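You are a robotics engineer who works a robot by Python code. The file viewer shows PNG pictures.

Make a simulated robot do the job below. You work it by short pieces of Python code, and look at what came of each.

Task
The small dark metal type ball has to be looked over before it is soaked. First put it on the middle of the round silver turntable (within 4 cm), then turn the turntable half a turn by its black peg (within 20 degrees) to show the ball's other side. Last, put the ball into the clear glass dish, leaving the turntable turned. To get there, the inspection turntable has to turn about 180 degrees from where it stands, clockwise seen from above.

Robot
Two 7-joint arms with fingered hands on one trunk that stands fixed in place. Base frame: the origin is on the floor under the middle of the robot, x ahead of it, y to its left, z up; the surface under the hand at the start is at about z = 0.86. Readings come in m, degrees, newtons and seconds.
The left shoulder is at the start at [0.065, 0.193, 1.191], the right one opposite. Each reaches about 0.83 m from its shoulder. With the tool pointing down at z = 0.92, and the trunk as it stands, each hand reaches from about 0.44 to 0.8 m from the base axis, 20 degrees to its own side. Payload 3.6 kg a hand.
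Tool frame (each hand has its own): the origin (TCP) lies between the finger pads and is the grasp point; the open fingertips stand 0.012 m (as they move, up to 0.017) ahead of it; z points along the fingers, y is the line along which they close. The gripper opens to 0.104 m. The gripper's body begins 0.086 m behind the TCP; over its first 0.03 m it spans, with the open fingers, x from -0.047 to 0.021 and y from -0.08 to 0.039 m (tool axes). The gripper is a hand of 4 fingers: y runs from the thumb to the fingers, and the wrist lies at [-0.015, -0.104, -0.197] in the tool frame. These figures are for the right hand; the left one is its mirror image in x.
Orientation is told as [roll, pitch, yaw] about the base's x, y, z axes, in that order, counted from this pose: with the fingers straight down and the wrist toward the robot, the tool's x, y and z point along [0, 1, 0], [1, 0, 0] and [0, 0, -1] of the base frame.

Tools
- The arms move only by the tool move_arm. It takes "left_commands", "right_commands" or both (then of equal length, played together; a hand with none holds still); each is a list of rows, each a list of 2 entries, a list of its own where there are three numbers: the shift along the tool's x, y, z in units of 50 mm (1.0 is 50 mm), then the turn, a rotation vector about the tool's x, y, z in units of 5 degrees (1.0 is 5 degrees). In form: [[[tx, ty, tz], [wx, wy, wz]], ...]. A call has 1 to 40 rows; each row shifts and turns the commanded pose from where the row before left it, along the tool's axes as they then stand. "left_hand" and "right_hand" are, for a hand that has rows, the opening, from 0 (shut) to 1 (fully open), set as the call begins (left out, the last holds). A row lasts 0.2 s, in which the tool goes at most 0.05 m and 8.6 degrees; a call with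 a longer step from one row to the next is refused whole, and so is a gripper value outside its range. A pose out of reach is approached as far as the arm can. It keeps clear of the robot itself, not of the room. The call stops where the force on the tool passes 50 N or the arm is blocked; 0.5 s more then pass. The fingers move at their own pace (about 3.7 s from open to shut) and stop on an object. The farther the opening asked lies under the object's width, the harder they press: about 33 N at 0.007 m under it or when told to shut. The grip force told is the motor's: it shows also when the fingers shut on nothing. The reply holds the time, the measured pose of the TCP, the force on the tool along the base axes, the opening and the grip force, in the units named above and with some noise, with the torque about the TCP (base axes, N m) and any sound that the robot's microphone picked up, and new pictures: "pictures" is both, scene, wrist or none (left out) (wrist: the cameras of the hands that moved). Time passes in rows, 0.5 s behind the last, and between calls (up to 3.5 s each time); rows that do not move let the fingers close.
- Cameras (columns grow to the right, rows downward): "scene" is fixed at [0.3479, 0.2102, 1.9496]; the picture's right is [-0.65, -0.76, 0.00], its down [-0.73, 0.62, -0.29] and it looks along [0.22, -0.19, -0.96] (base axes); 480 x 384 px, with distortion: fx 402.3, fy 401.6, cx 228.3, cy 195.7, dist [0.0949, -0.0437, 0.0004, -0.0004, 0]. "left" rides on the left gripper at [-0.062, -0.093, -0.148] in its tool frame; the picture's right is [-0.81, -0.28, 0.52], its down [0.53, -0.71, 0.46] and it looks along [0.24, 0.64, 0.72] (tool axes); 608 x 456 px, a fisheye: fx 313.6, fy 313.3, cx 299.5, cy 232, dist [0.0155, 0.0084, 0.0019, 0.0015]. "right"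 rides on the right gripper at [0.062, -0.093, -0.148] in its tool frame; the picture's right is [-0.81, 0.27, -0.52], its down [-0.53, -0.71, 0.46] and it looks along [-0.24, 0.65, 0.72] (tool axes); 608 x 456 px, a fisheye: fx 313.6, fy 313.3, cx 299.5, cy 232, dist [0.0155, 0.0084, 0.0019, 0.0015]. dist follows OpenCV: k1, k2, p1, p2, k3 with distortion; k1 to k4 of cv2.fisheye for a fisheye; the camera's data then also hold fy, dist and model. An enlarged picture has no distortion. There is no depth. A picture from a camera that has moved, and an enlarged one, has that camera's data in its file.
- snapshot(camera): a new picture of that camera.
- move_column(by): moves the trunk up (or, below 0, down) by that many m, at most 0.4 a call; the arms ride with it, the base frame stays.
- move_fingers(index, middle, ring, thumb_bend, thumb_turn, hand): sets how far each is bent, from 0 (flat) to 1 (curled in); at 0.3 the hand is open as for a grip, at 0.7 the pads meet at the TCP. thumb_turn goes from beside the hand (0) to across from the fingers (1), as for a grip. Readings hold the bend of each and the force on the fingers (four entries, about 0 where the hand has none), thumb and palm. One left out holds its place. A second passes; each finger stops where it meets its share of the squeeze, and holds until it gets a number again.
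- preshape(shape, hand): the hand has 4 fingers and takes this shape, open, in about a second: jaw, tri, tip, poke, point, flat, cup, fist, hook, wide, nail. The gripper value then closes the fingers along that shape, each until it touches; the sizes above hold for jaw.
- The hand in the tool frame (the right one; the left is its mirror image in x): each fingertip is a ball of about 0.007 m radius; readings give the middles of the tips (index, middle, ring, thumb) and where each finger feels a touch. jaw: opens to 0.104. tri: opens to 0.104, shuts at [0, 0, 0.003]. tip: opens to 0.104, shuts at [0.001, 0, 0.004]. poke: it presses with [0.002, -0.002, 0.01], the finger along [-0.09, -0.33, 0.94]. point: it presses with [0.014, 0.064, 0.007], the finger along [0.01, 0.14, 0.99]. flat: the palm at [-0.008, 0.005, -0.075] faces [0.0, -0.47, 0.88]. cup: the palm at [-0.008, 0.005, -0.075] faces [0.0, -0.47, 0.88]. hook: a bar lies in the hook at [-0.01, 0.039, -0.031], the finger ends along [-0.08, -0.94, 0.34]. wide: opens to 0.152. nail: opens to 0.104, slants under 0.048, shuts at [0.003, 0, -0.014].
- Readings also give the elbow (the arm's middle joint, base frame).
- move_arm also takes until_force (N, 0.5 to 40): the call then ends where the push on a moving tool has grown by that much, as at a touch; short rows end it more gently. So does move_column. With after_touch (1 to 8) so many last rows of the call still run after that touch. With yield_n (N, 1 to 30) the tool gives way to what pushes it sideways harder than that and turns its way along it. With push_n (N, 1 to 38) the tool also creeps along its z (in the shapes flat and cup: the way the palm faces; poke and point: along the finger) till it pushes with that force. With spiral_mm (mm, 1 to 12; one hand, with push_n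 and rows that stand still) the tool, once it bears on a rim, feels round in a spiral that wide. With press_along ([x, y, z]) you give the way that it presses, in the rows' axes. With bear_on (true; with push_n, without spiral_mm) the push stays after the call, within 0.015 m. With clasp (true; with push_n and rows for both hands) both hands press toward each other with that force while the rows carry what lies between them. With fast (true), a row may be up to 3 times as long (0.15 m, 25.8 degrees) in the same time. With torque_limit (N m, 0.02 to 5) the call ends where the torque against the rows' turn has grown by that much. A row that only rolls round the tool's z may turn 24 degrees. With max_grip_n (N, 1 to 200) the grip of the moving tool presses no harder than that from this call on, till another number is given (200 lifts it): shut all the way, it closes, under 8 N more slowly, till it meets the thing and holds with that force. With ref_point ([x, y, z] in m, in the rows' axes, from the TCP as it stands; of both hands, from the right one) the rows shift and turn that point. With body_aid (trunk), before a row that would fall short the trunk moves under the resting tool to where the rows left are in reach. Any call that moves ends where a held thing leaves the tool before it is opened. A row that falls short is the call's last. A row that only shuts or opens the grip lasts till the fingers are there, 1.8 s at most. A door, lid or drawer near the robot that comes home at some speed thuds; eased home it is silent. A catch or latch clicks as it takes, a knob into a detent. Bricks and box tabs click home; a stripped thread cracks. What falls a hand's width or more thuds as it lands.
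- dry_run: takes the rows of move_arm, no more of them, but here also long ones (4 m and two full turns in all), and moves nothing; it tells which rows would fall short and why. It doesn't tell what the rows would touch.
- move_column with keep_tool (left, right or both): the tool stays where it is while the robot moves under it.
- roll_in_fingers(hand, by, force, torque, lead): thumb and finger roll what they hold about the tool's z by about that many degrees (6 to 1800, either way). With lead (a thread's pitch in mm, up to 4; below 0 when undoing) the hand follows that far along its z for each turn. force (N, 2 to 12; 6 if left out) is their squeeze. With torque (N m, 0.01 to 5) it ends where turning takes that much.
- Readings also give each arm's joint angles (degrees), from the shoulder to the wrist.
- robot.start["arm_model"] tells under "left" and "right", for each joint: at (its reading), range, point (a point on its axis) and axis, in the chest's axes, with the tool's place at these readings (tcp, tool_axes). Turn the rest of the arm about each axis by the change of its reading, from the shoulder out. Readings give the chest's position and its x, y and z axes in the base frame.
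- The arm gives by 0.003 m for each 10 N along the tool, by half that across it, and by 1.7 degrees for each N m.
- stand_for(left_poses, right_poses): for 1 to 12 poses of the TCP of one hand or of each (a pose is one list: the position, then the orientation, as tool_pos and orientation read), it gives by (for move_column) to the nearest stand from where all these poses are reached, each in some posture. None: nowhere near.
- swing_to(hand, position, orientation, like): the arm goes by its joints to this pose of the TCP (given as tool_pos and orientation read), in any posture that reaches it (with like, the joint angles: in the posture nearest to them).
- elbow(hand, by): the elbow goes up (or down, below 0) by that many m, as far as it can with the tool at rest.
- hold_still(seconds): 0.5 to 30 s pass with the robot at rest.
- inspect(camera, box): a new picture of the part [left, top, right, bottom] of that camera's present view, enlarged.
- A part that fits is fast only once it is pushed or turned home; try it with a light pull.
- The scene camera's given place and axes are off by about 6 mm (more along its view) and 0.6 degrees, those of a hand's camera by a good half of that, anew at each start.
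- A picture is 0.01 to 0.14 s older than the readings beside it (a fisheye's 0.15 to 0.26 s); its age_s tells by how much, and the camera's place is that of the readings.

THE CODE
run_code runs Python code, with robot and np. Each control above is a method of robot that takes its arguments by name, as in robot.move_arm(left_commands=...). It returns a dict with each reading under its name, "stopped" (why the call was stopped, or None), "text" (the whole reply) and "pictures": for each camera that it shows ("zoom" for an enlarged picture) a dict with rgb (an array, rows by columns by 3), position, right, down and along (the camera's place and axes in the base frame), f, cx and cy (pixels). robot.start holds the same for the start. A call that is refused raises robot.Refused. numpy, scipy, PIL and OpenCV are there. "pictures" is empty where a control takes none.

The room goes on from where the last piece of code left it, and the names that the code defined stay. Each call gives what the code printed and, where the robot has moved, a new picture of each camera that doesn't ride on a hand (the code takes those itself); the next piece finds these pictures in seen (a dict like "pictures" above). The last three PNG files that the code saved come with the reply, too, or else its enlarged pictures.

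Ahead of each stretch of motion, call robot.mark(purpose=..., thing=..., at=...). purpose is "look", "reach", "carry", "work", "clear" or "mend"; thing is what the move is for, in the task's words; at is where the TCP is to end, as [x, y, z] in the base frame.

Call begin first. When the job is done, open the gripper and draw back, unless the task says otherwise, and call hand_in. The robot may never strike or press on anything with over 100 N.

Request:
begin()

```text
The code runs in /workdir/runs/start0.
clock: 0.0
left_tool_pos: [0.5236, 0.2546, 1.1406]
left_orientation: [0.0, 0.0, 0.1]
left_ft_force: [0.4, -0.9, 0.4]
left_torque: [-0.02, -0.01, -0.02]
left_opening: 0.1038
left_grasp_force: 0.0
left_shape: jaw
left_bend: [0.3, 0.3, 0.3, 0.3, 0.97]
left_finger forces: [0.0, 0.1, 0.1, 0.0, 0.0, 0.1]
left_fingertips: [[-0.0064, 0.0584, 0.0033], [0.011, 0.0586, 0.0034], [0.0287, 0.0602, -0.0005], [-0.0006, -0.0595, 0.001]]
left_joint angles: [99.9, 53.9, -38.9, 110.5, 64.4, -102.7, 40.2]
left_elbow: [0.2625, 0.435, 1.1557]
right_tool_pos: [0.5154, -0.2345, 1.1548]
right_orientation: [0.0, 0.0, -0.1]
right_ft_force: [0.1, -0.2, -0.4]
right_torque: [0.0, -0.01, -0.01]
right_opening: 0.1036
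right_grasp_force: 0.0
right_shape: jaw
right_bend: [0.3, 0.3, 0.3, 0.3, 0.97]
right_finger forces: [0.1, 0.0, 0.0, 0.1, 0.1, 0.0]
right_fingertips: [[0.0056, 0.0576, 0.0027], [-0.0116, 0.0588, 0.0036], [-0.0279, 0.0592, 0.0002], [-0.0001, -0.0587, 0.0015]]
right_joint angles: [107.0, 53.7, -46.0, 112.0, -112.5, 102.5, -134.5]
right_elbow: [0.2645, -0.4313, 1.1789]
trunk travel left (down, up): [-0.423, 0.113]
chest position: [0.048, -0.0005, 1.2012]
chest axes: [[0.8974, -0.0002, -0.4412], [0.0002, 1.0, 0.0], [0.4412, -0.0001, 0.8974]]
at 0 s; pictures: scene
```

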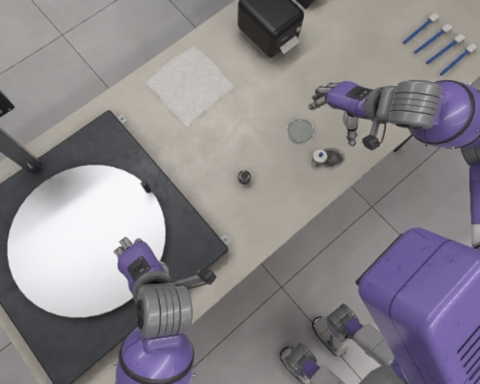

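```python
import pprint
from PIL import Image
s=robot.start
print(s.keys())
for k,v in s.items():
    if k not in('pictures','text'): print(k,v)
for k,p in s['pictures'].items():
    print(k,{a:b for a,b in p.items() if a!='rgb'})
a=robot.snapshot(camera='scene')
Image.fromarray(a['pictures']['scene']['rgb']).resize((1440,1152),Image.LANCZOS).save('scene.png')
l=robot.snapshot(camera='left'); r=robot.snapshot(camera='right')
print(l['text'])
Image.fromarray(l['pictures']['left']['rgb']).resize((1216,912),Image.LANCZOS).save('left.png')
Image.fromarray(r['pictures']['right']['rgb']).resize((1216,912),Image.LANCZOS).save('right.png')
print({a:b for a,b in l['pictures']['left'].items() if a!='rgb'})
```

```text
dict_keys(['stopped', 'text', 'clock', 'left_tool_pos', 'left_orientation', 'left_ft_force', 'left_torque', 'left_opening', 'left_grasp_force', 'left_shape', 'left_bend', 'left_finger forces', 'left_fingertips', 'left_joint angles', 'left_elbow', 'right_tool_pos', 'right_orientation', 'right_ft_force', 'right_torque', 'right_opening', 'right_grasp_force', 'right_shape', 'right_bend', 'right_finger forces', 'right_fingertips', 'right_joint angles', 'right_elbow', 'trunk travel left (down, up)', 'chest position', 'chest axes', 'pictures', 'arm_model'])
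stopped None
clock 0.0
left_tool_pos [0.5236, 0.2546, 1.1406]
left_orientation [0.0, 0.0, 0.1]
left_ft_force [0.4, -0.9, 0.4]
left_torque [-0.02, -0.01, -0.02]
left_opening 0.1038
left_grasp_force 0.0
left_shape jaw
left_bend [0.3, 0.3, 0.3, 0.3, 0.97]
left_finger forces [0.0, 0.1, 0.1, 0.0, 0.0, 0.1]
left_fingertips [[-0.0064, 0.0584, 0.0033], [0.011, 0.0586, 0.0034], [0.0287, 0.0602, -0.0005], [-0.0006, -0.0595, 0.001]]
left_joint angles [99.9, 53.9, -38.9, 110.5, 64.4, -102.7, 40.2]
left_elbow [0.2625, 0.435, 1.1557]
right_tool_pos [0.5154, -0.2345, 1.1548]
right_orientation [0.0, 0.0, -0.1]
right_ft_force [0.1, -0.2, -0.4]
right_torque [0.0, -0.01, -0.01]
right_opening 0.1036
right_grasp_force 0.0
right_shape jaw
right_bend [0.3, 0.3, 0.3, 0.3, 0.97]
right_finger forces [0.1, 0.0, 0.0, 0.1, 0.1, 0.0]
right_fingertips [[0.0056, 0.0576, 0.0027], [-0.0116, 0.0588, 0.0036], [-0.0279, 0.0592, 0.0002], [-0.0001, -0.0587, 0.0015]]
right_joint angles [107.0, 53.7, -46.0, 112.0, -112.5, 102.5, -134.5]
right_elbow [0.2645, -0.4313, 1.1789]
trunk travel left (down, up) [-0.423, 0.113]
chest position [0.048, -0.0005, 1.2012]
chest axes [[0.8974, -0.0002, -0.4412], [0.0002, 1.0, 0.0], [0.4412, -0.0001, 0.8974]]
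arm_model {'left': {'at': [99.92, 53.92, -38.89, 110.52, 64.43, -102.74, 40.21], 'range': [[-66.0, 170.0], [-23.0, 147.0], [-147.0, 147.0], [2.0, 144.0], [-164.0, 164.0], [-115.0, 115.0], [-172.0, 172.0]], 'point': [[0.02, 0.1246, 0.0], [0.02, 0.1926, 0.0], [0.0743, 0.2682, 0.0095], [0.2117, 0.434, 0.0566], [0.2441, 0.3942, 0.1385], [0.2713, 0.2709, 0.2882], [0.3204, 0.2709, 0.2634]], 'axis': [[0.0, -1.0, 0.0], [-0.1723, 0.0, 0.985], [-0.5801, -0.8082, -0.1015], [0.7278, -0.4584, -0.5101], [-0.1392, 0.6296, -0.7644], [-0.2916, -0.7637, -0.576], [-0.8924, 0.0003, 0.4513]], 'slides': [False, False, False, False, False, False, False], 'tcp': [0.4521, 0.2559, 0.1572], 'tool_axes': [[0.0003, 1.0, -0.0001], [0.8975, -0.0002, 0.441], [0.441, -0.0002, -0.8975]]}, 'right': {'at': [106.97, 53.72, -46.0, 111.98, -112.49, 102.54, -134.48], 'range': [[-66.0, 170.0], [-23.0, 147.0], [-147.0, 147.0], [2.0, 144.0], [-164.0, 164.0], [-115.0, 115.0], [-172.0, 172.0]], 'point': [[0.02, -0.1246, 0.0], [0.02, -0.1926, 0.0], [0.073, -0.2681, 0.0162], [0.2068, -0.4317, 0.0782], [0.2365, -0.3847, 0.1573], [0.2589, -0.2483, 0.296], [0.308, -0.2483, 0.2712]], 'axis': [[0.0, -1.0, 0.0], [0.2919, 0.0, -0.9565], [0.566, -0.8061, 0.1727], [-0.7456, -0.4111, 0.5245], [0.1144, 0.6964, 0.7085], [-0.3214, 0.7008, -0.6369], [0.8927, -0.0001, -0.4506]], 'slides': [False, False, False, False, False, False, False], 'tcp': [0.4398, -0.2333, 0.1652], 'tool_axes': [[0.0001, 1.0, 0.0], [0.8971, -0.0001, 0.4418], [0.4418, 0.0, -0.8971]]}}
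scene {'position': array([0.3479, 0.2102, 1.9496]), 'right': array([-0.6469, -0.7626,  0.    ]), 'down': array([-0.7287,  0.6181, -0.2949]), 'along': array([ 0.2249, -0.1908, -0.9555]), 'f': 402.3, 'cx': 228.3, 'cy': 195.7, 'fy': 401.6, 'dist': array([ 0.0949, -0.0437,  0.0004, -0.0004,  0.    ]), 'model': 'radial', 'age_s': 0.115}
right {'position': array([ 0.4226, -0.1709,  1.3021]), 'right': array([ 0.2742, -0.8107,  0.5173]), 'down': array([-0.7135, -0.5321, -0.4557]), 'along': array([ 0.6448, -0.2442, -0.7243]), 'f': 313.6, 'cx': 299.5, 'cy': 232.0, 'fy': 313.3, 'dist': array([0.0155, 0.0084, 0.0019, 0.0015]), 'model': 'fisheye', 'age_s': 0.181}
left {'position': array([0.431 , 0.1925, 1.2887]), 'right': array([-0.2741, -0.8103, -0.518 ]), 'down': array([-0.713 ,  0.5326, -0.456 ]), 'along': array([ 0.6454,  0.2443, -0.7238]), 'f': 313.6, 'cx': 299.5, 'cy': 232.0, 'fy': 313.3, 'dist': array([0.0155, 0.0084, 0.0019, 0.0015]), 'model': 'fisheye', 'age_s': 0.17}
taken
{'position': array([0.431 , 0.1925, 1.2887]), 'right': array([-0.2741, -0.8103, -0.518 ]), 'down': array([-0.713 ,  0.5326, -0.456 ]), 'along': array([ 0.6454,  0.2443, -0.7238]), 'f': 313.6, 'cx': 299.5, 'cy': 232.0, 'fy': 313.3, 'dist': array([0.0155, 0.0084, 0.0019, 0.0015]), 'model': 'fisheye', 'age_s': 0.17}
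at 0 s; pictures: scene.png, left.png, right.png
```

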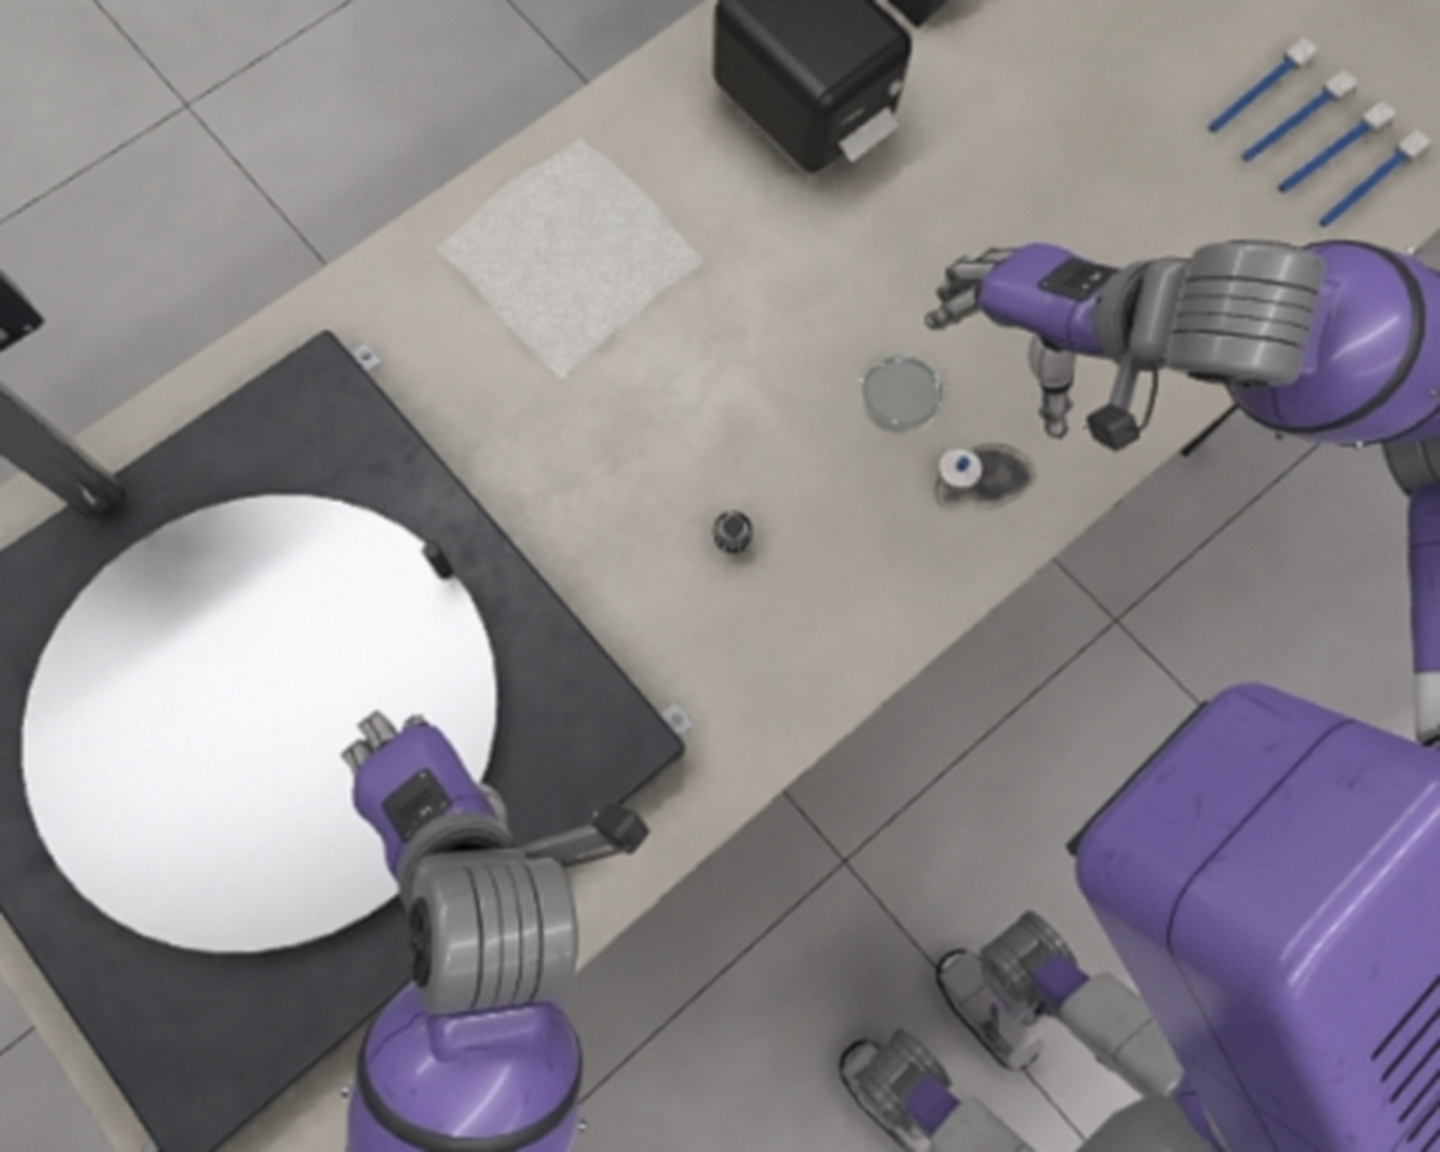

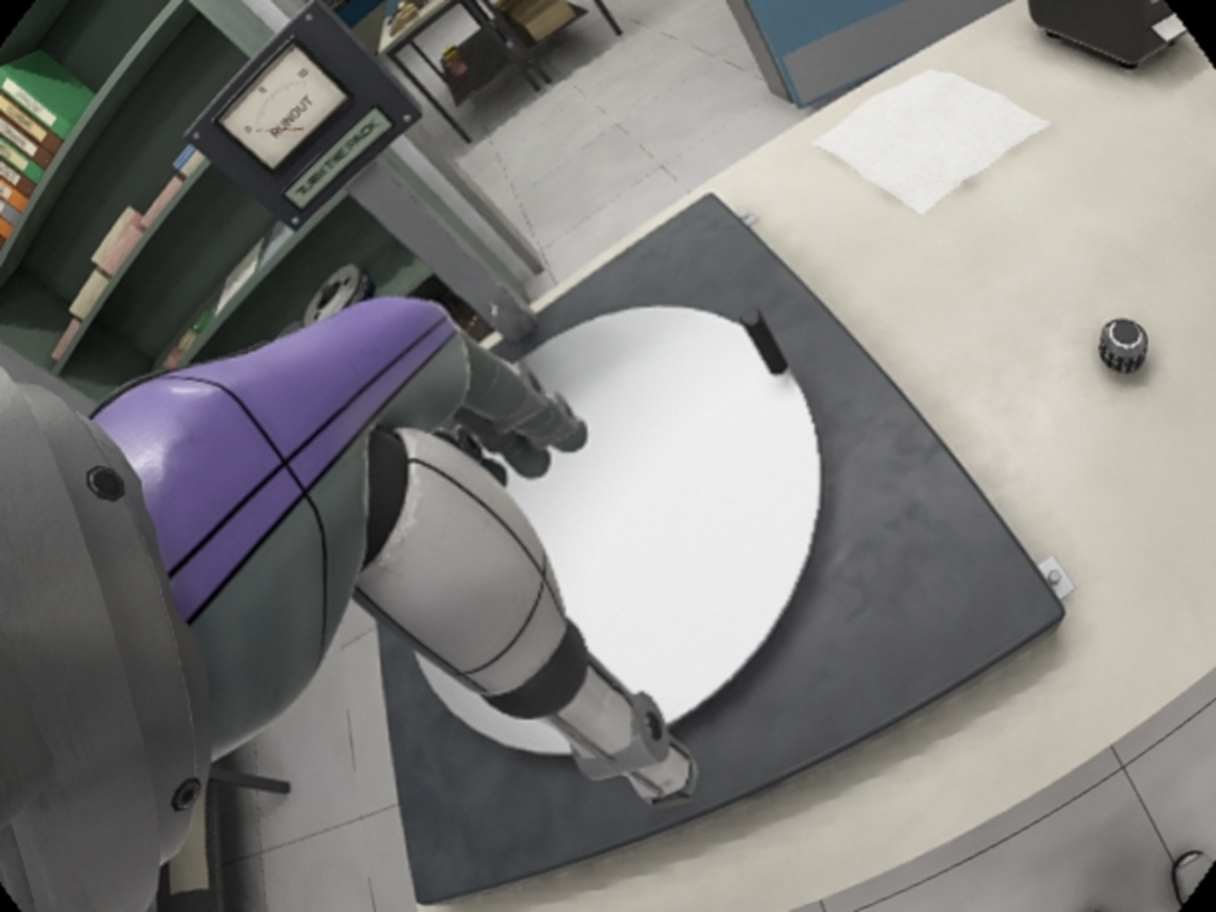

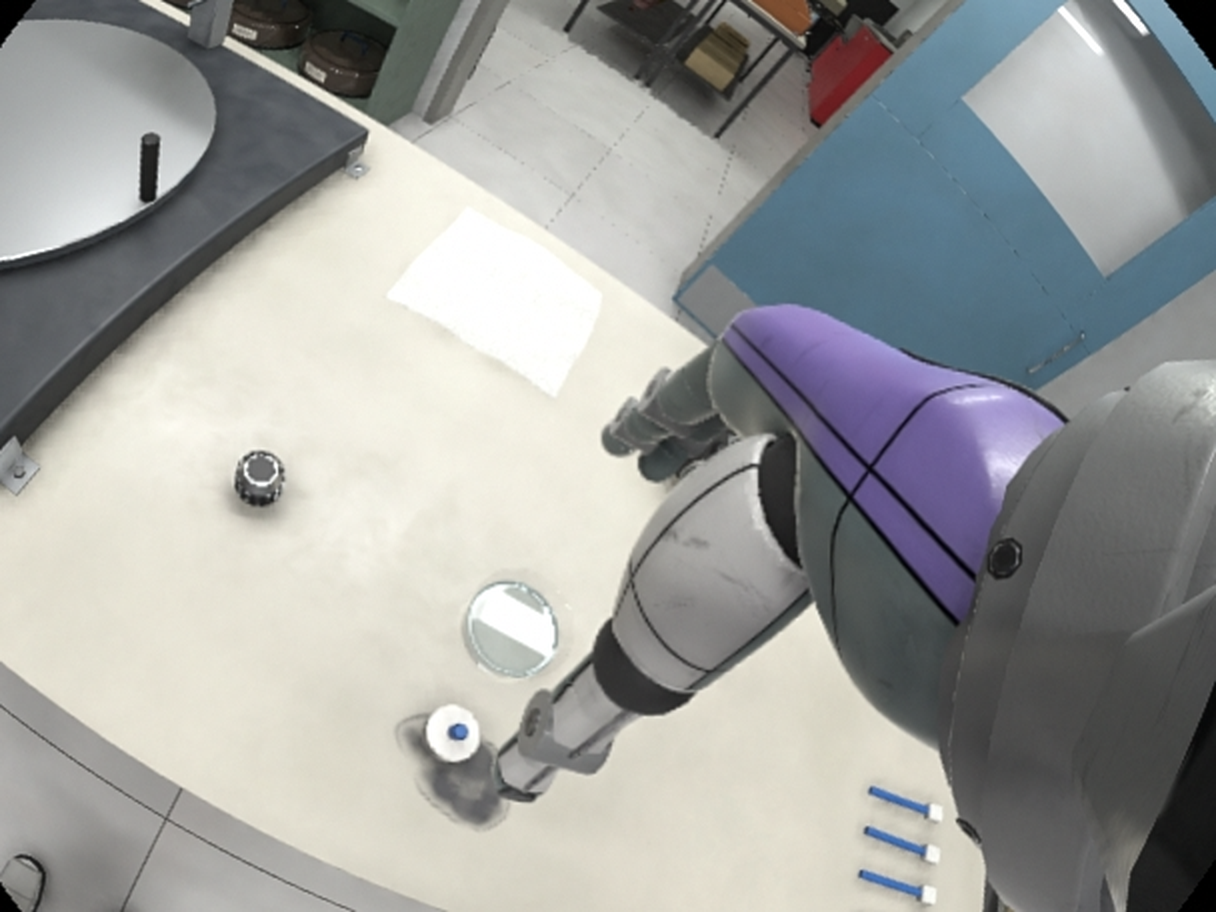

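```python
import cv2
from scipy.spatial.transform import Rotation as Rot
from scipy.optimize import least_squares
S0=a['pictures']['scene'];L0=l['pictures']['left'];R0=r['pictures']['right']
def ray(p,u,v):
    K=np.array([[p['f'],0,p['cx']],[0,p.get('fy',p['f']),p['cy']],[0,0,1.]])
    pt=np.array([[[u,v]]],float)
    m=p.get('model')
    if m=='fisheye': x=cv2.fisheye.undistortPoints(pt,K,np.array(p['dist'],float))[0,0]
    elif m=='radial': x=cv2.undistortPoints(pt,K,np.array(p['dist'],float))[0,0]
    else: x=np.array([(u-K[0,2])/K[0,0],(v-K[1,2])/K[1,1]])
    d=x[0]*np.array(p['right'])+x[1]*np.array(p['down'])+np.array(p['along'])
    return np.array(p['position']),d/np.linalg.norm(d)
def proj(p,X):
    X=np.atleast_2d(X)-p['position']
    c=np.stack([X@p['right'],X@p['down'],X@p['along']],1)
    K=np.array([[p['f'],0,p['cx']],[0,p.get('fy',p['f']),p['cy']],[0,0,1.]])
    m=p.get('model')
    if m=='fisheye': return cv2.fisheye.projectPoints(c[None],np.zeros(3),np.zeros(3),K,np.array(p['dist'],float))[0][0]
    if m=='radial': return cv2.projectPoints(c,np.zeros(3),np.zeros(3),K,np.array(p['dist'],float))[0][:,0]
    return np.stack([K[0,0]*c[:,0]/c[:,2]+K[0,2],K[1,1]*c[:,1]/c[:,2]+K[1,2]],1)
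def onz(p,u,v,z):
    o,d=ray(p,u,v); return o+d*(z-o[2])/d[2]
def tri(*obs):
    A=np.zeros((3,3));b=np.zeros(3);rs=[ray(*o) for o in obs]
    for o,d in rs:
        M=np.eye(3)-np.outer(d,d);A+=M;b+=M@o
    X=np.linalg.solve(A,b)
    return X,[round(float(np.linalg.norm(np.cross(X-o,d))),4) for o,d in rs]
def zoom(cam,u,v,w,h=None):
    h=h or w
    return robot.inspect(camera=cam,box=[int(u-w/2),int(v-h/2),int(u+w/2),int(v+h/2)])['pictures']['zoom']
def sheet(ps,name):
    H=max(p['rgb'].shape[0] for p in ps)
    ims=[np.pad(p['rgb'],((0,H-p['rgb'].shape[0]),(0,0),(0,0))) for p in ps]
    Image.fromarray(np.hstack(ims)).save(name); print(name,[p['rgb'].shape for p in ps])
np.set_printoptions(precision=4,suppress=True)
zb=[zoom('scene',244,177,48),zoom('left',562,172,64),zoom('right',130,239,64)]
zp=[zoom('scene',146,187,48),zoom('left',382,171,64),zoom('right',75,84,64)]
zd=[zoom('scene',308,140,80),zoom('right',250,335,130)]
sheet(zb,'ball.png');sheet(zp,'peg.png');sheet(zd,'dish.png')
print({a:b for a,b in zb[0].items() if a!='rgb'})
```

```text
ball.png [(384, 480, 3), (608, 608, 3), (608, 608, 3)]
peg.png [(384, 480, 3), (608, 608, 3), (608, 608, 3)]
dish.png [(384, 480, 3), (608, 608, 3)]
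{'position': array([0.3479, 0.2102, 1.9496]), 'right': array([-0.6469, -0.7626,  0.    ]), 'down': array([-0.7287,  0.6181, -0.2949]), 'along': array([ 0.2249, -0.1908, -0.9555]), 'f': 3214.6, 'cx': 114.9, 'cy': 341.4, 'age_s': 0.115}
at 0 s; pictures: ball.png, peg.png, dish.png
```

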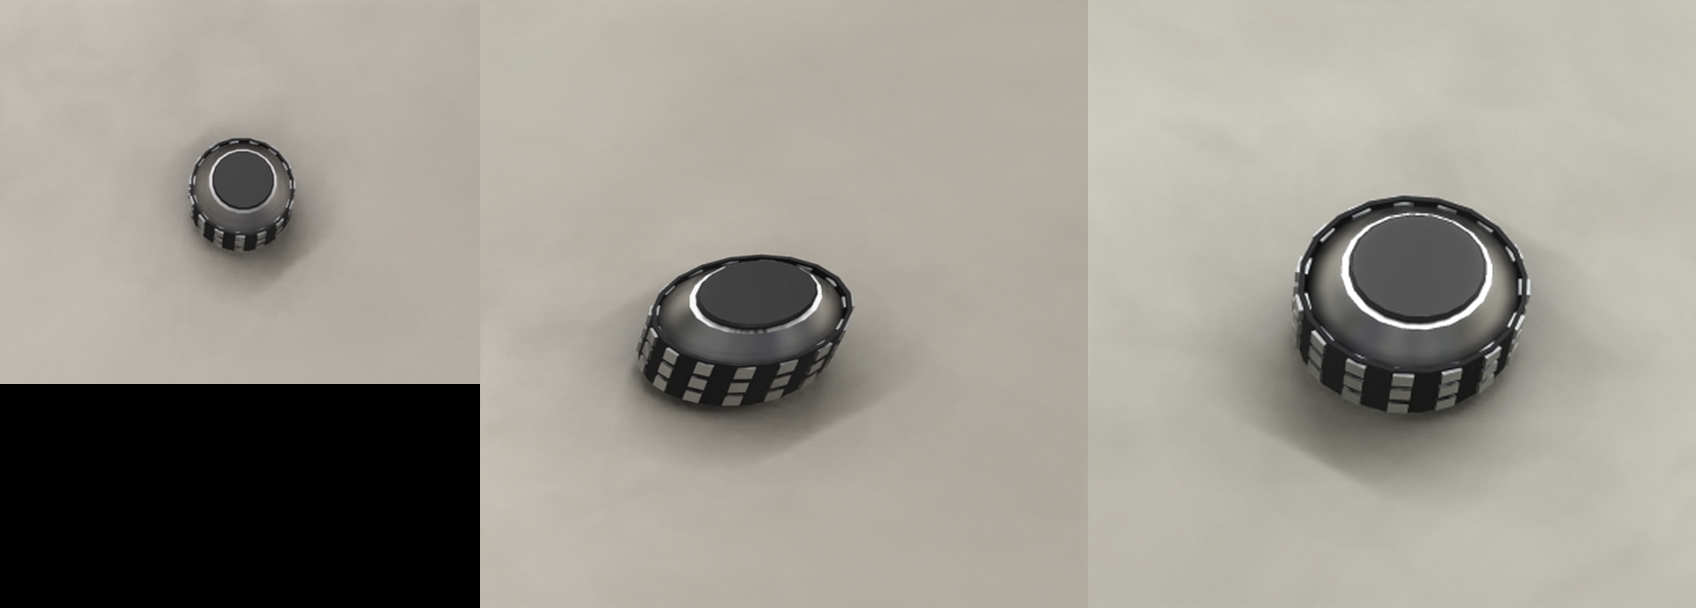

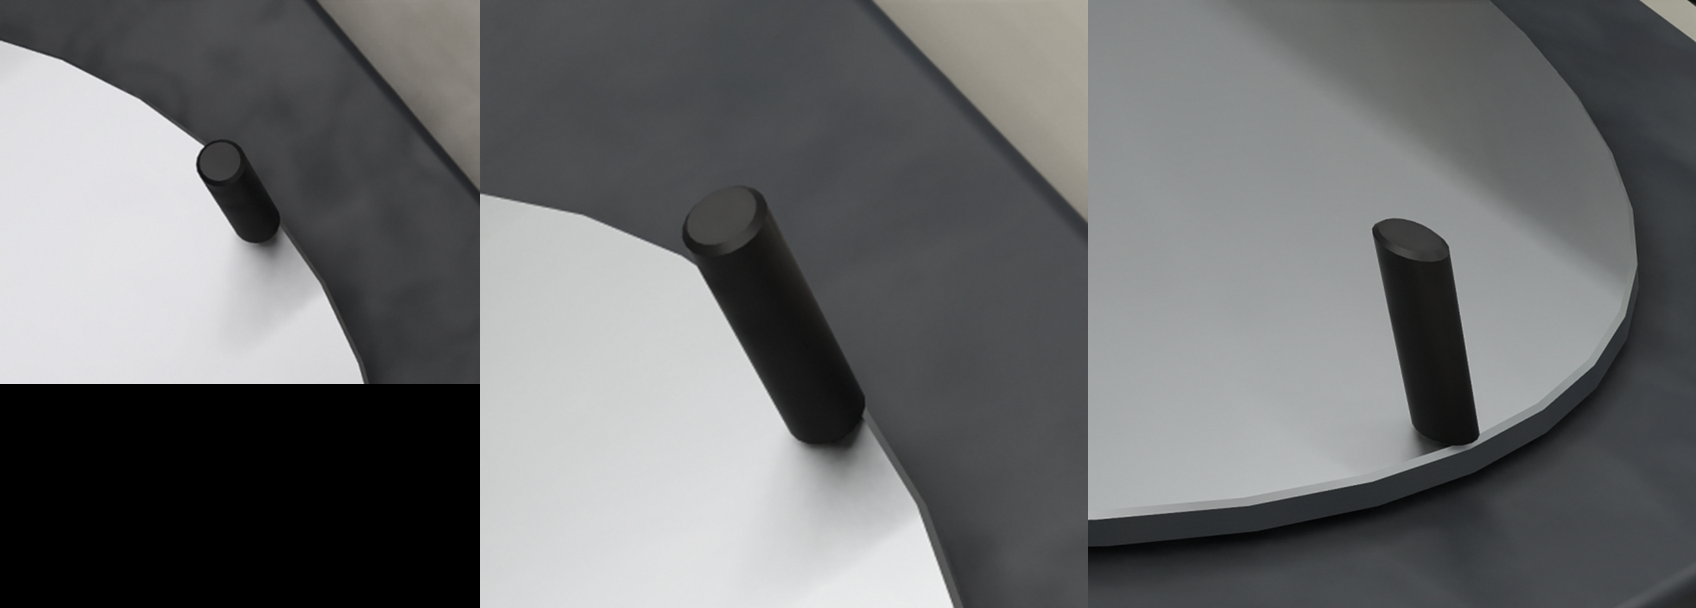

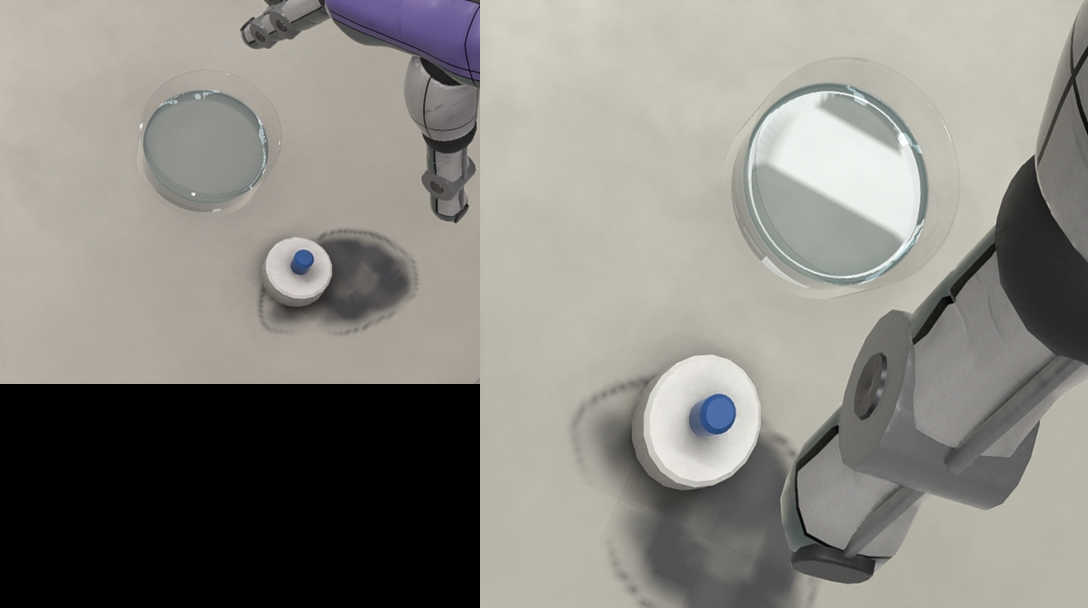

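```python
for z in zb[1:]+zd: print({a:b for a,b in z.items() if a!='rgb'})
ob=[(zb[0],243,180),(zb[1],756-480,292),(zb[2],1418-1088,265)]
print('balltop',tri(*ob),tri(ob[1],ob[2]))
op=[(zp[0],220,161),(zp[1],724-480,216),(zp[2],1410-1088,236)]
print('pegtop',tri(*op),tri(op[1],op[2]))
oq=[(zp[0],256,220),(zp[1],826-480,412),(zp[2],1445-1088,426)]
print('pegbot',tri(*oq),tri(oq[1],oq[2]))
print('bottle top',tri((zd[0],304,260),(zd[1],718-480,413)))
print('bottle shoulder',tri((zd[0],298,267),(zd[1],703-480,420)))
print('liquid',tri((zd[0],205,146),(zd[1],836-480,184)))
print('base corner',tri((S0,328/3-.33,331/3-.33),(L0,711/2-.25,193/2-.25),(R0,368/2-.25,130/2-.25)))
print('screw',tri((S0,678/3-.33,719/3-.33),(L0,1055/2-.25,576/2-.25),(R0,19/2-.25,471/2-.25)))
print('tissue corner',tri((S0,563/3-.33,378/3-.33),(L0,921/2-.25,213/2-.25),(R0,388/2-.25,295/2-.25)))
zd2=[zoom('scene',301,130,50,40),zoom('right',257,314,72)]
sheet(zd2,'dish.png')
zt=[zoom('scene',90,240,180,180),zoom('left',310,260,260,260)]
sheet(zt,'tt.png')
zg=[zoom('scene',40,130,80,100),zoom('left',180,90,200,180)]
sheet(zg,'g.png')
```

```text
{'position': array([0.431 , 0.1925, 1.2887]), 'right': array([-0.2741, -0.8103, -0.518 ]), 'down': array([-0.713 ,  0.5326, -0.456 ]), 'along': array([ 0.6454,  0.2443, -0.7238]), 'f': 1285.0, 'cx': -1146.7, 'cy': 648.0, 'age_s': 0.17}
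{'position': array([ 0.4226, -0.1709,  1.3021]), 'right': array([ 0.2742, -0.8107,  0.5173]), 'down': array([-0.7135, -0.5321, -0.4557]), 'along': array([ 0.6448, -0.2442, -0.7243]), 'f': 2191.4, 'cx': 1631.9, 'cy': 246.6, 'age_s': 0.181}
{'position': array([0.3479, 0.2102, 1.9496]), 'right': array([-0.6469, -0.7626,  0.    ]), 'down': array([-0.7287,  0.6181, -0.2949]), 'along': array([ 0.2249, -0.1908, -0.9555]), 'f': 1938.6, 'cx': -141.4, 'cy': 459.1, 'age_s': 0.115}
{'position': array([ 0.4226, -0.1709,  1.3021]), 'right': array([ 0.2742, -0.8107,  0.5173]), 'down': array([-0.7135, -0.5321, -0.4557]), 'along': array([ 0.6448, -0.2442, -0.7243]), 'f': 1220.5, 'cx': 528.2, 'cy': -149.0, 'age_s': 0.181}
balltop (array([ 0.6131, -0.0769,  0.8907]), [0.0031, 0.0023, 0.0018]) (array([ 0.6125, -0.0785,  0.8918]), [0.0012, 0.0012])
pegtop (array([0.7424, 0.1565, 0.9774]), [0.0021, 0.003, 0.002]) (array([0.7419, 0.1551, 0.9785]), [0.0022, 0.0022])
pegbot (array([0.743 , 0.1568, 0.9143]), [0.0019, 0.0027, 0.0018]) (array([0.7423, 0.1554, 0.9156]), [0.002, 0.002])
bottle top (array([ 0.5253, -0.2926,  0.8672]), [0.0006, 0.0006])
bottle shoulder (array([ 0.526 , -0.2935,  0.8511]), [0.0004, 0.0004])
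liquid (array([ 0.6211, -0.3035,  0.8572]), [0.0001, 0.0001])
base corner (array([1.017 , 0.0931, 0.8982]), [0.002, 0.0036, 0.003])
screw (array([0.5126, 0.0767, 0.8644]), [0.003, 0.0026, 0.001])
tissue corner (array([ 0.8498, -0.0569,  0.8629]), [0.0017, 0.0031, 0.0025])
dish.png [(384, 480, 3), (608, 608, 3)]
tt.png [(384, 480, 3), (608, 608, 3)]
g.png [(384, 480, 3), (608, 608, 3)]
at 0 s; pictures: dish.png, tt.png, g.png
```

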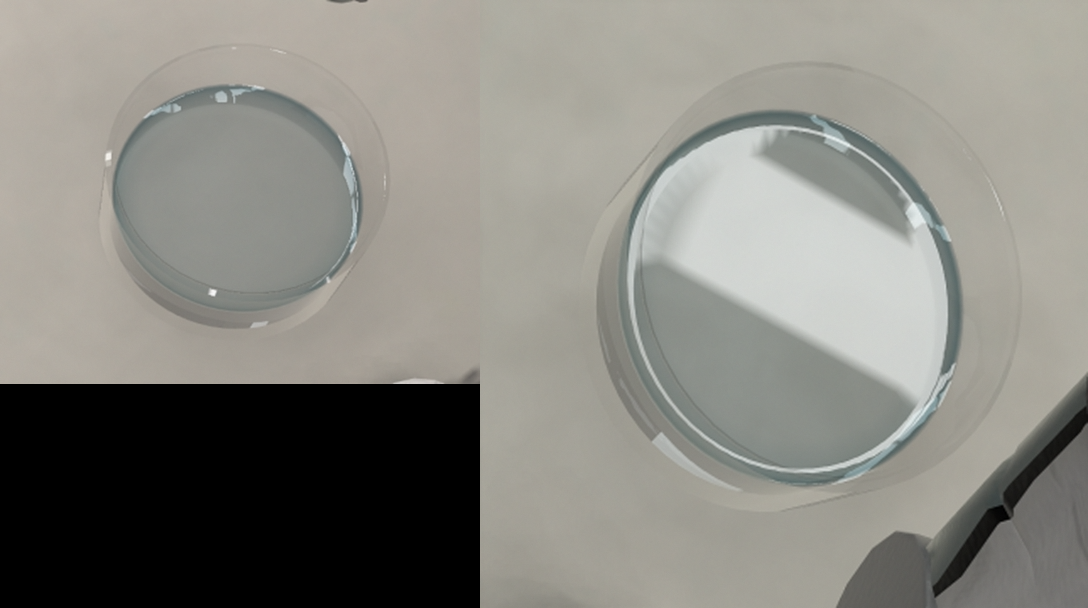

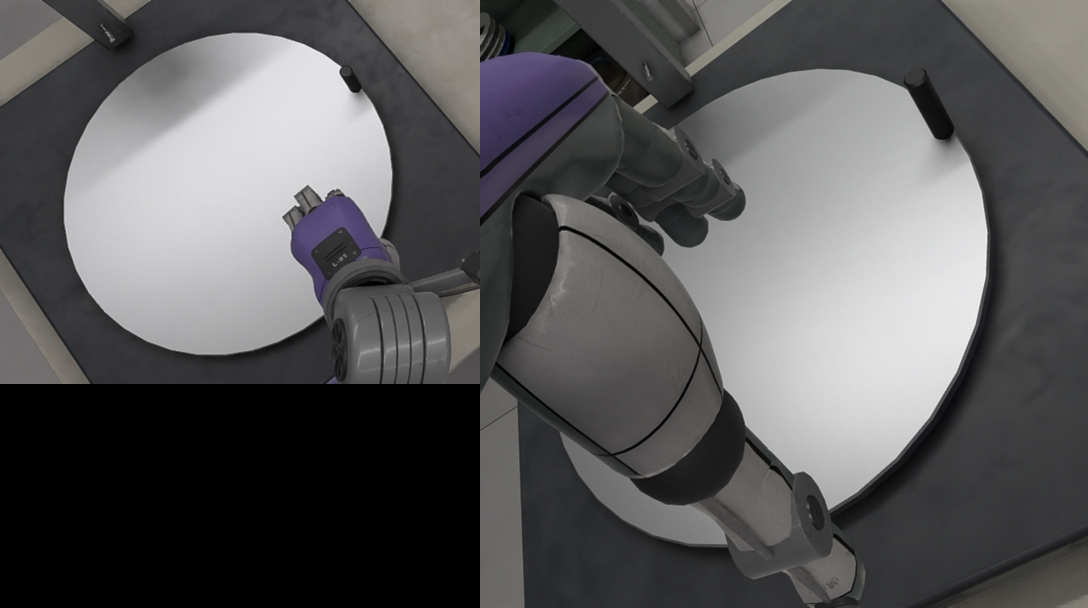

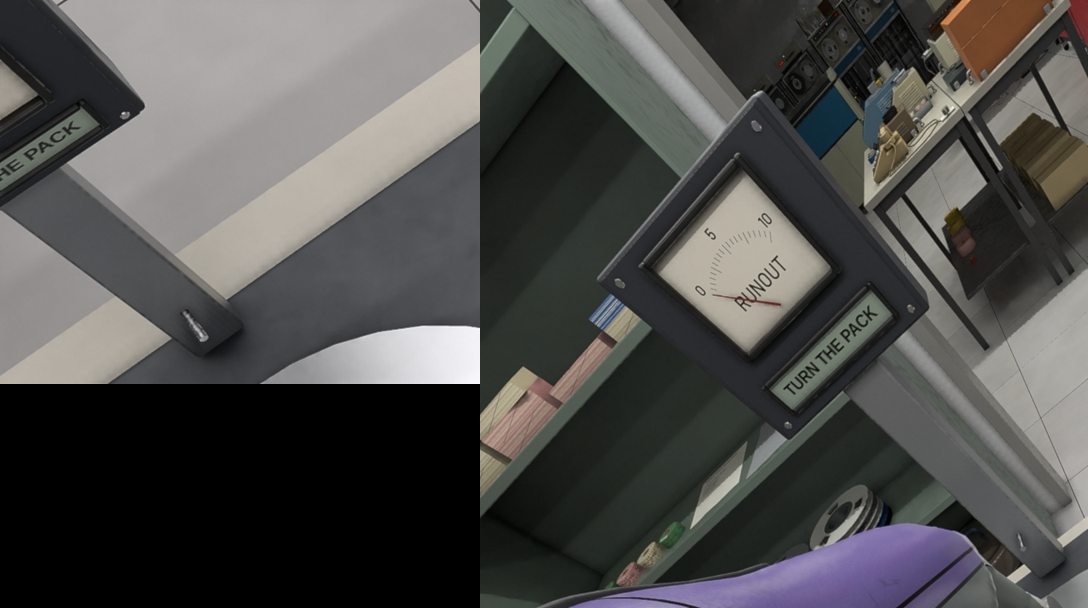

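```python
def fitcircle(P):
    P=np.array(P)[:,:2]
    f=lambda q:np.linalg.norm(P-q[:2],axis=1)-q[2]
    r=least_squares(f,[*P.mean(0),0.1],loss='soft_l1',f_scale=0.001); return r.x,np.std(r.fun)
def edgepts(p,c,z,r0,r1,angs):
    g=p['rgb'].astype(float).mean(2);out=[];px=[]
    from scipy.ndimage import map_coordinates
    for t in np.radians(angs):
        rr=np.linspace(r0,r1,200)
        X=np.stack([c[0]+rr*np.cos(t),c[1]+rr*np.sin(t),rr*0+z],1)
        uv=proj(p,X)
        if (uv<1).any() or (uv[:,0]>g.shape[1]-2).any() or (uv[:,1]>g.shape[0]-2).any(): continue
        v=map_coordinates(g,[uv[:,1],uv[:,0]],order=1)
        if v[:30].min()<105 or v[-30:].max()>100: continue
        th=(v[:30].mean()+v[-30:].mean())/2
        i=np.argmax(v<th); out.append(X[i]);px.append(uv[i])
    return np.array(out),np.array(px)
c0=onz(zt[0],229,194,0.915);print(c0)
E={}
for n,p in (('s',zt[0]),('l',zt[1]),('r',R0)):
    P,px=edgepts(p,c0,0.915,0.18,0.225,np.arange(0,360,3)); E[n]=(p,px)
    print(n,len(P),fitcircle(P))
# dish rim
rimS=[(234,45),(300,58),(349,93),(378,137),(390,185),(378,240),(329,283),(260,296),(200,286),(150,255),(117,210),(106,160),(120,110),(165,64)]
rimR=[(u-480,v) for u,v in [(805,62),(880,76),(950,123),(996,185),(1019,260),(1016,340),(985,415),(930,458),(850,474),(770,457),(700,405),(655,335),(637,250),(650,165),(690,105),(745,71)]]
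for z in (0.86,0.87,0.88,0.89,0.90,0.91):
    print(z,fitcircle([onz(zd2[0],*q,z) for q in rimS]),fitcircle([onz(zd2[1],*q,z) for q in rimR]))
botS=[(99,205),(107,255),(140,300),(190,327),(245,335),(300,320)]
botR=[(u-480,v) for u,v in [(608,205),(584,280),(595,370),(635,445),(700,495),(780,511)]]
print('bot',fitcircle([onz(zd2[0],*q,.86) for q in botS]),fitcircle([onz(zd2[1],*q,.86) for q in botR]))
liqS=[(113,185),(135,125),(180,94),(235,85),(300,103),(346,145),(363,205),(345,265),(300,300),(245,310),(180,294),(130,248)]
liqR=[(u-480,v) for u,v in [(618,280),(635,200),(690,135),(775,110),(860,133),(925,195),(960,290),(945,395),(890,460),(810,485),(720,462),(648,390)]]
for z in (0.86,0.865,0.87,0.875,0.88):
    print('liq',z,fitcircle([onz(zd2[0],*q,z) for q in liqS]),fitcircle([onz(zd2[1],*q,z) for q in liqR]))
# ball size
print('ball dia',np.linalg.norm(onz(zb[0],189,185,.885)-onz(zb[0],295,185,.885)),np.linalg.norm(onz(zb[2],1297-1088,285,.885)-onz(zb[2],1529-1088,285,.885)))
print('post',tri((zg[0],243,328),(zg[1],1066-480,556)),tri((zg[0],125,115),(zg[1],910-480,308)))
ims=[]
for p in zd2:
    g=p['rgb'].astype(np.float32); g=(g-cv2.GaussianBlur(g,(0,0),12))*6+128
    ims.append({'rgb':np.clip(g,0,255).astype(np.uint8)})
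sheet(ims,'dish.png')
```

```text
[0.7321 0.3573 0.915 ]
s 97 (array([0.7423, 0.3513, 0.198 ]), np.float64(0.002255174625602827))
l 58 (array([0.7451, 0.3505, 0.2005]), np.float64(0.0032283958460985053))
r 57 (array([0.7381, 0.3433, 0.1969]), np.float64(0.005171903930763289))
0.86 (array([ 0.6245, -0.3111,  0.0435]), np.float64(0.0008582859502168391)) (array([ 0.6326, -0.3092,  0.0452]), np.float64(0.0006595941048955001))
0.87 (array([ 0.622 , -0.3063,  0.0431]), np.float64(0.0008502029859886402)) (array([ 0.6278, -0.3061,  0.0441]), np.float64(0.0006446725560084502))
0.88 (array([ 0.6194, -0.3015,  0.0427]), np.float64(0.0008421259368682082)) (array([ 0.6231, -0.3029,  0.0431]), np.float64(0.0006297510232274732))
0.89 (array([ 0.6169, -0.2968,  0.0423]), np.float64(0.0008340548121398726)) (array([ 0.6183, -0.2998,  0.0421]), np.float64(0.000614829489340805))
0.9 (array([ 0.6144, -0.292 ,  0.0419]), np.float64(0.0008259895006863861)) (array([ 0.6136, -0.2967,  0.0411]), np.float64(0.0005999079559549708))
0.91 (array([ 0.6118, -0.2872,  0.0415]), np.float64(0.0008179298272047643)) (array([ 0.6088, -0.2935,  0.0401]), np.float64(0.0005849864293554866))
bot (array([ 0.6171, -0.2961,  0.0404]), np.float64(0.00018707900572940996)) (array([ 0.6158, -0.2995,  0.0408]), np.float64(0.0001368992507736323))
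liq 0.86 (array([ 0.62  , -0.3027,  0.0387]), np.float64(0.00034192852775870634)) (array([ 0.622 , -0.3033,  0.0396]), np.float64(0.00022720608373828926))
liq 0.865 (array([ 0.6187, -0.3003,  0.0386]), np.float64(0.0003403592552404126)) (array([ 0.6197, -0.3018,  0.0392]), np.float64(0.0002246363321311393))
liq 0.87 (array([ 0.6175, -0.298 ,  0.0384]), np.float64(0.0003387899855148079)) (array([ 0.6175, -0.3003,  0.0387]), np.float64(0.00022206659236753392))
liq 0.875 (array([ 0.6162, -0.2956,  0.0382]), np.float64(0.0003372207163545034)) (array([ 0.6152, -0.2988,  0.0383]), np.float64(0.00021949685746145512))
liq 0.88 (array([ 0.615 , -0.2933,  0.038 ]), np.float64(0.0003356514514453819)) (array([ 0.613 , -0.2973,  0.0378]), np.float64(0.00021692712992922098))
ball dia 0.037300430616251615 0.0365772239061773
post (array([0.9856, 0.3295, 0.9115]), [0.0033, 0.0033]) (array([0.9734, 0.2813, 1.1739]), [0.0015, 0.0015])
dish.png [(384, 480, 3), (608, 608, 3)]
at 0 s; pictures: dish.png
```

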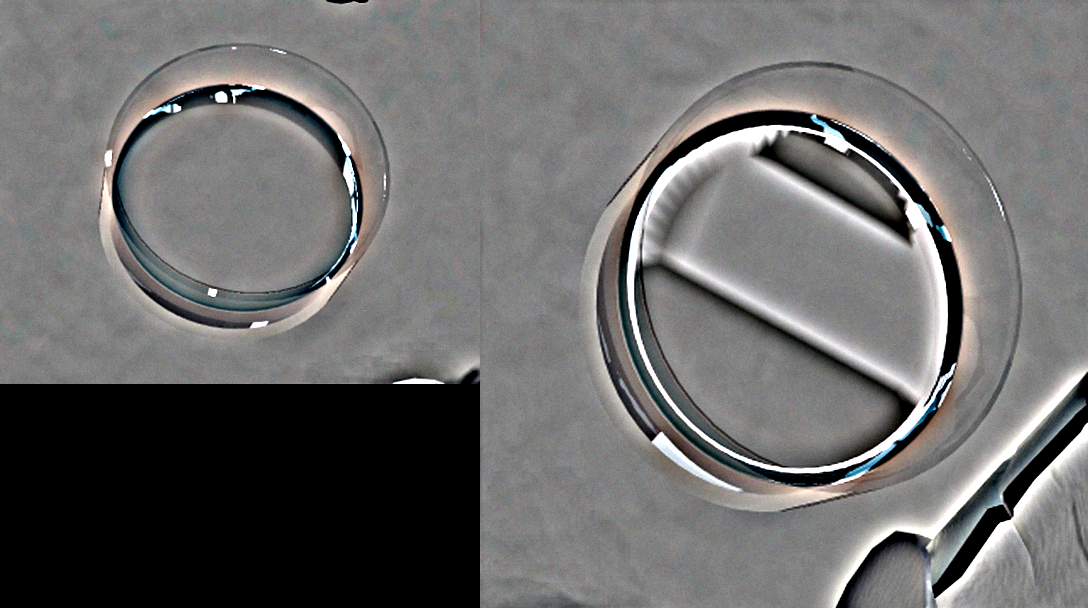

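```python
C=np.array([0.743,0.350]);RP=0.193
def q(name,**k):
    try:
        r=robot.stand_for(**k); print(name,'->',r.get('by'),'|',r['text'][:200].replace('\n',' / '))
    except Exception as e: print(name,'ERR',e)
for yaw in (0,-20,-40): q(f'ball {yaw}',left_poses=[[0.613,-0.078,0.878,0,0,yaw]])
for yaw in (-20,-40,-55,-70): q(f'dish {yaw}',left_poses=[[0.616,-0.299,0.88,0,0,yaw],[0.616,-0.299,0.95,0,0,yaw]])
for yaw in (-40,-20,0,15): q(f'ctr {yaw}',left_poses=[[0.743,0.35,0.932,0,0,yaw],[0.743,0.35,1.02,0,0,yaw]])
for yaw in (-20,0,15,30): q(f'pegend {yaw}',left_poses=[[0.743,0.543,0.955,0,0,yaw],[0.743,0.543,1.02,0,0,yaw]])
for yaw in (0,30,45): q(f'pegstart {yaw}',left_poses=[[0.743,0.157,0.955,0,0,yaw]])
for yaw in (30,45): q(f'R ctr {yaw}',right_poses=[[0.743,0.35,0.932,0,0,yaw],[0.743,0.35,1.02,0,0,yaw]])
```

```text
ball 0 -> -0.2 | by: -0.2
ball -20 -> -0.2 | by: -0.2
ball -40 -> -0.2 | by: -0.2
dish -20 -> None | by: None
dish -40 -> None | by: None
dish -55 -> None | by: None
dish -70 -> None | by: None
ctr -40 -> None | by: None
ctr -20 -> None | by: None
ctr 0 -> None | by: None
ctr 15 -> None | by: None
pegend -20 -> None | by: None
pegend 0 -> None | by: None
pegend 15 -> None | by: None
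pegend 30 -> None | by: None
pegstart 0 -> -0.1 | by: -0.1
pegstart 30 -> -0.1 | by: -0.1
pegstart 45 -> None | by: None
R ctr 30 -> None | by: None
R ctr 45 -> None | by: None
at 0 s; pictures: scene
```

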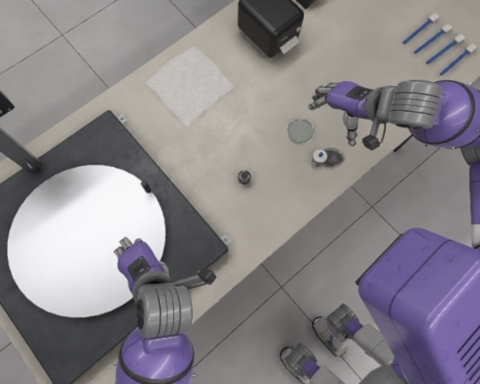

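```python
import time
R00=np.array([[0,1,0],[1,0,0],[0,0,-1.]]).T
def o2R(o): return Rot.from_euler('xyz',o,degrees=True).as_matrix()@R00
def R2o(R): return Rot.from_matrix(R@R00.T).as_euler('xyz',degrees=True)
AM=robot.start['arm_model']
def fk(h,qd,full=False):
    m=AM[h];R=np.eye(3);t=np.zeros(3);pts=[];axs=[]
    for i in range(7):
        p=np.array(m['point'][i]);ax=np.array(m['axis'][i])
        pts.append(R@p+t);axs.append(R@ax)
        Ri=cv2.Rodrigues(ax*np.radians(qd[i]-m['at'][i]))[0]
        t=R@(p-Ri@p)+t;R=R@Ri
    out=(R@np.array(m['tcp'])+t,R@np.array(m['tool_axes']).T)
    return out+(np.array(pts),np.array(axs)) if full else out
def chest(r): return np.array(r['chest position']),np.array(r['chest axes']).T
cp,cR=chest(robot.start)
p,R=fk('left',robot.start['left_joint angles']);print(cp+cR@p,R2o(cR@R))
def sf(h,poses):
    return robot.stand_for(**{h+'_poses':[[float(x) for x in p] for p in poses]})['by']
t0=time.time()
for name,P,yaws in (('ctr',[0.743,0.35,0.932],(-40,-20,0,20)),('dish',[0.616,-0.299,0.88],(-80,-60,-40,-20)),('pegend',[0.743,0.543,0.955],(-20,0,20,40)),('ball',[0.613,-0.078,0.878],(-60,-40,-20,0))):
    for pitch in (0,-10,-20,-30,-45):
        print(name,pitch,[(y,sf('left',[P+[0,pitch,y]])) for y in yaws],round(time.time()-t0))
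```

```text
[0.5233 0.2552 1.1427] [-0.0213  0.0006 -0.0344]
ctr 0 [(-40, None), (-20, None), (0, None), (20, -0.2)] 1
ctr -10 [(-40, None), (-20, -0.2), (0, -0.2), (20, -0.2)] 1
ctr -20 [(-40, None), (-20, -0.2), (0, -0.2), (20, -0.2)] 2
ctr -30 [(-40, None), (-20, -0.2), (0, -0.2), (20, -0.2)] 3
ctr -45 [(-40, -0.3), (-20, -0.3), (0, -0.2), (20, -0.1)] 3
dish 0 [(-80, None), (-60, None), (-40, None), (-20, None)] 4
dish -10 [(-80, None), (-60, None), (-40, None), (-20, None)] 4
dish -20 [(-80, None), (-60, -0.3), (-40, -0.1), (-20, None)] 5
dish -30 [(-80, -0.3), (-60, -0.3), (-40, -0.4), (-20, -0.4)] 6
dish -45 [(-80, -0.3), (-60, -0.4), (-40, -0.4), (-20, -0.2)] 7
pegend 0 [(-20, None), (0, None), (20, None), (40, None)] 7
pegend -10 [(-20, None), (0, None), (20, None), (40, None)] 8
pegend -20 [(-20, None), (0, None), (20, None), (40, None)] 8
pegend -30 [(-20, None), (0, None), (20, -0.2), (40, -0.2)] 9
pegend -45 [(-20, None), (0, -0.3), (20, -0.3), (40, -0.3)] 10
ball 0 [(-60, -0.2), (-40, -0.2), (-20, -0.2), (0, -0.2)] 11
ball -10 [(-60, -0.2), (-40, -0.1), (-20, -0.1), (0, -0.1)] 11
ball -20 [(-60, -0.1), (-40, 0.0), (-20, 0.0), (0, -0.1)] 12
ball -30 [(-60, -0.1), (-40, 0.0), (-20, 0.0), (0, 0.0)] 12
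ball -45 [(-60, -0.1), (-40, 0.0), (-20, 0.0), (0, -0.1)] 13
at 0 s; pictures: scene
```

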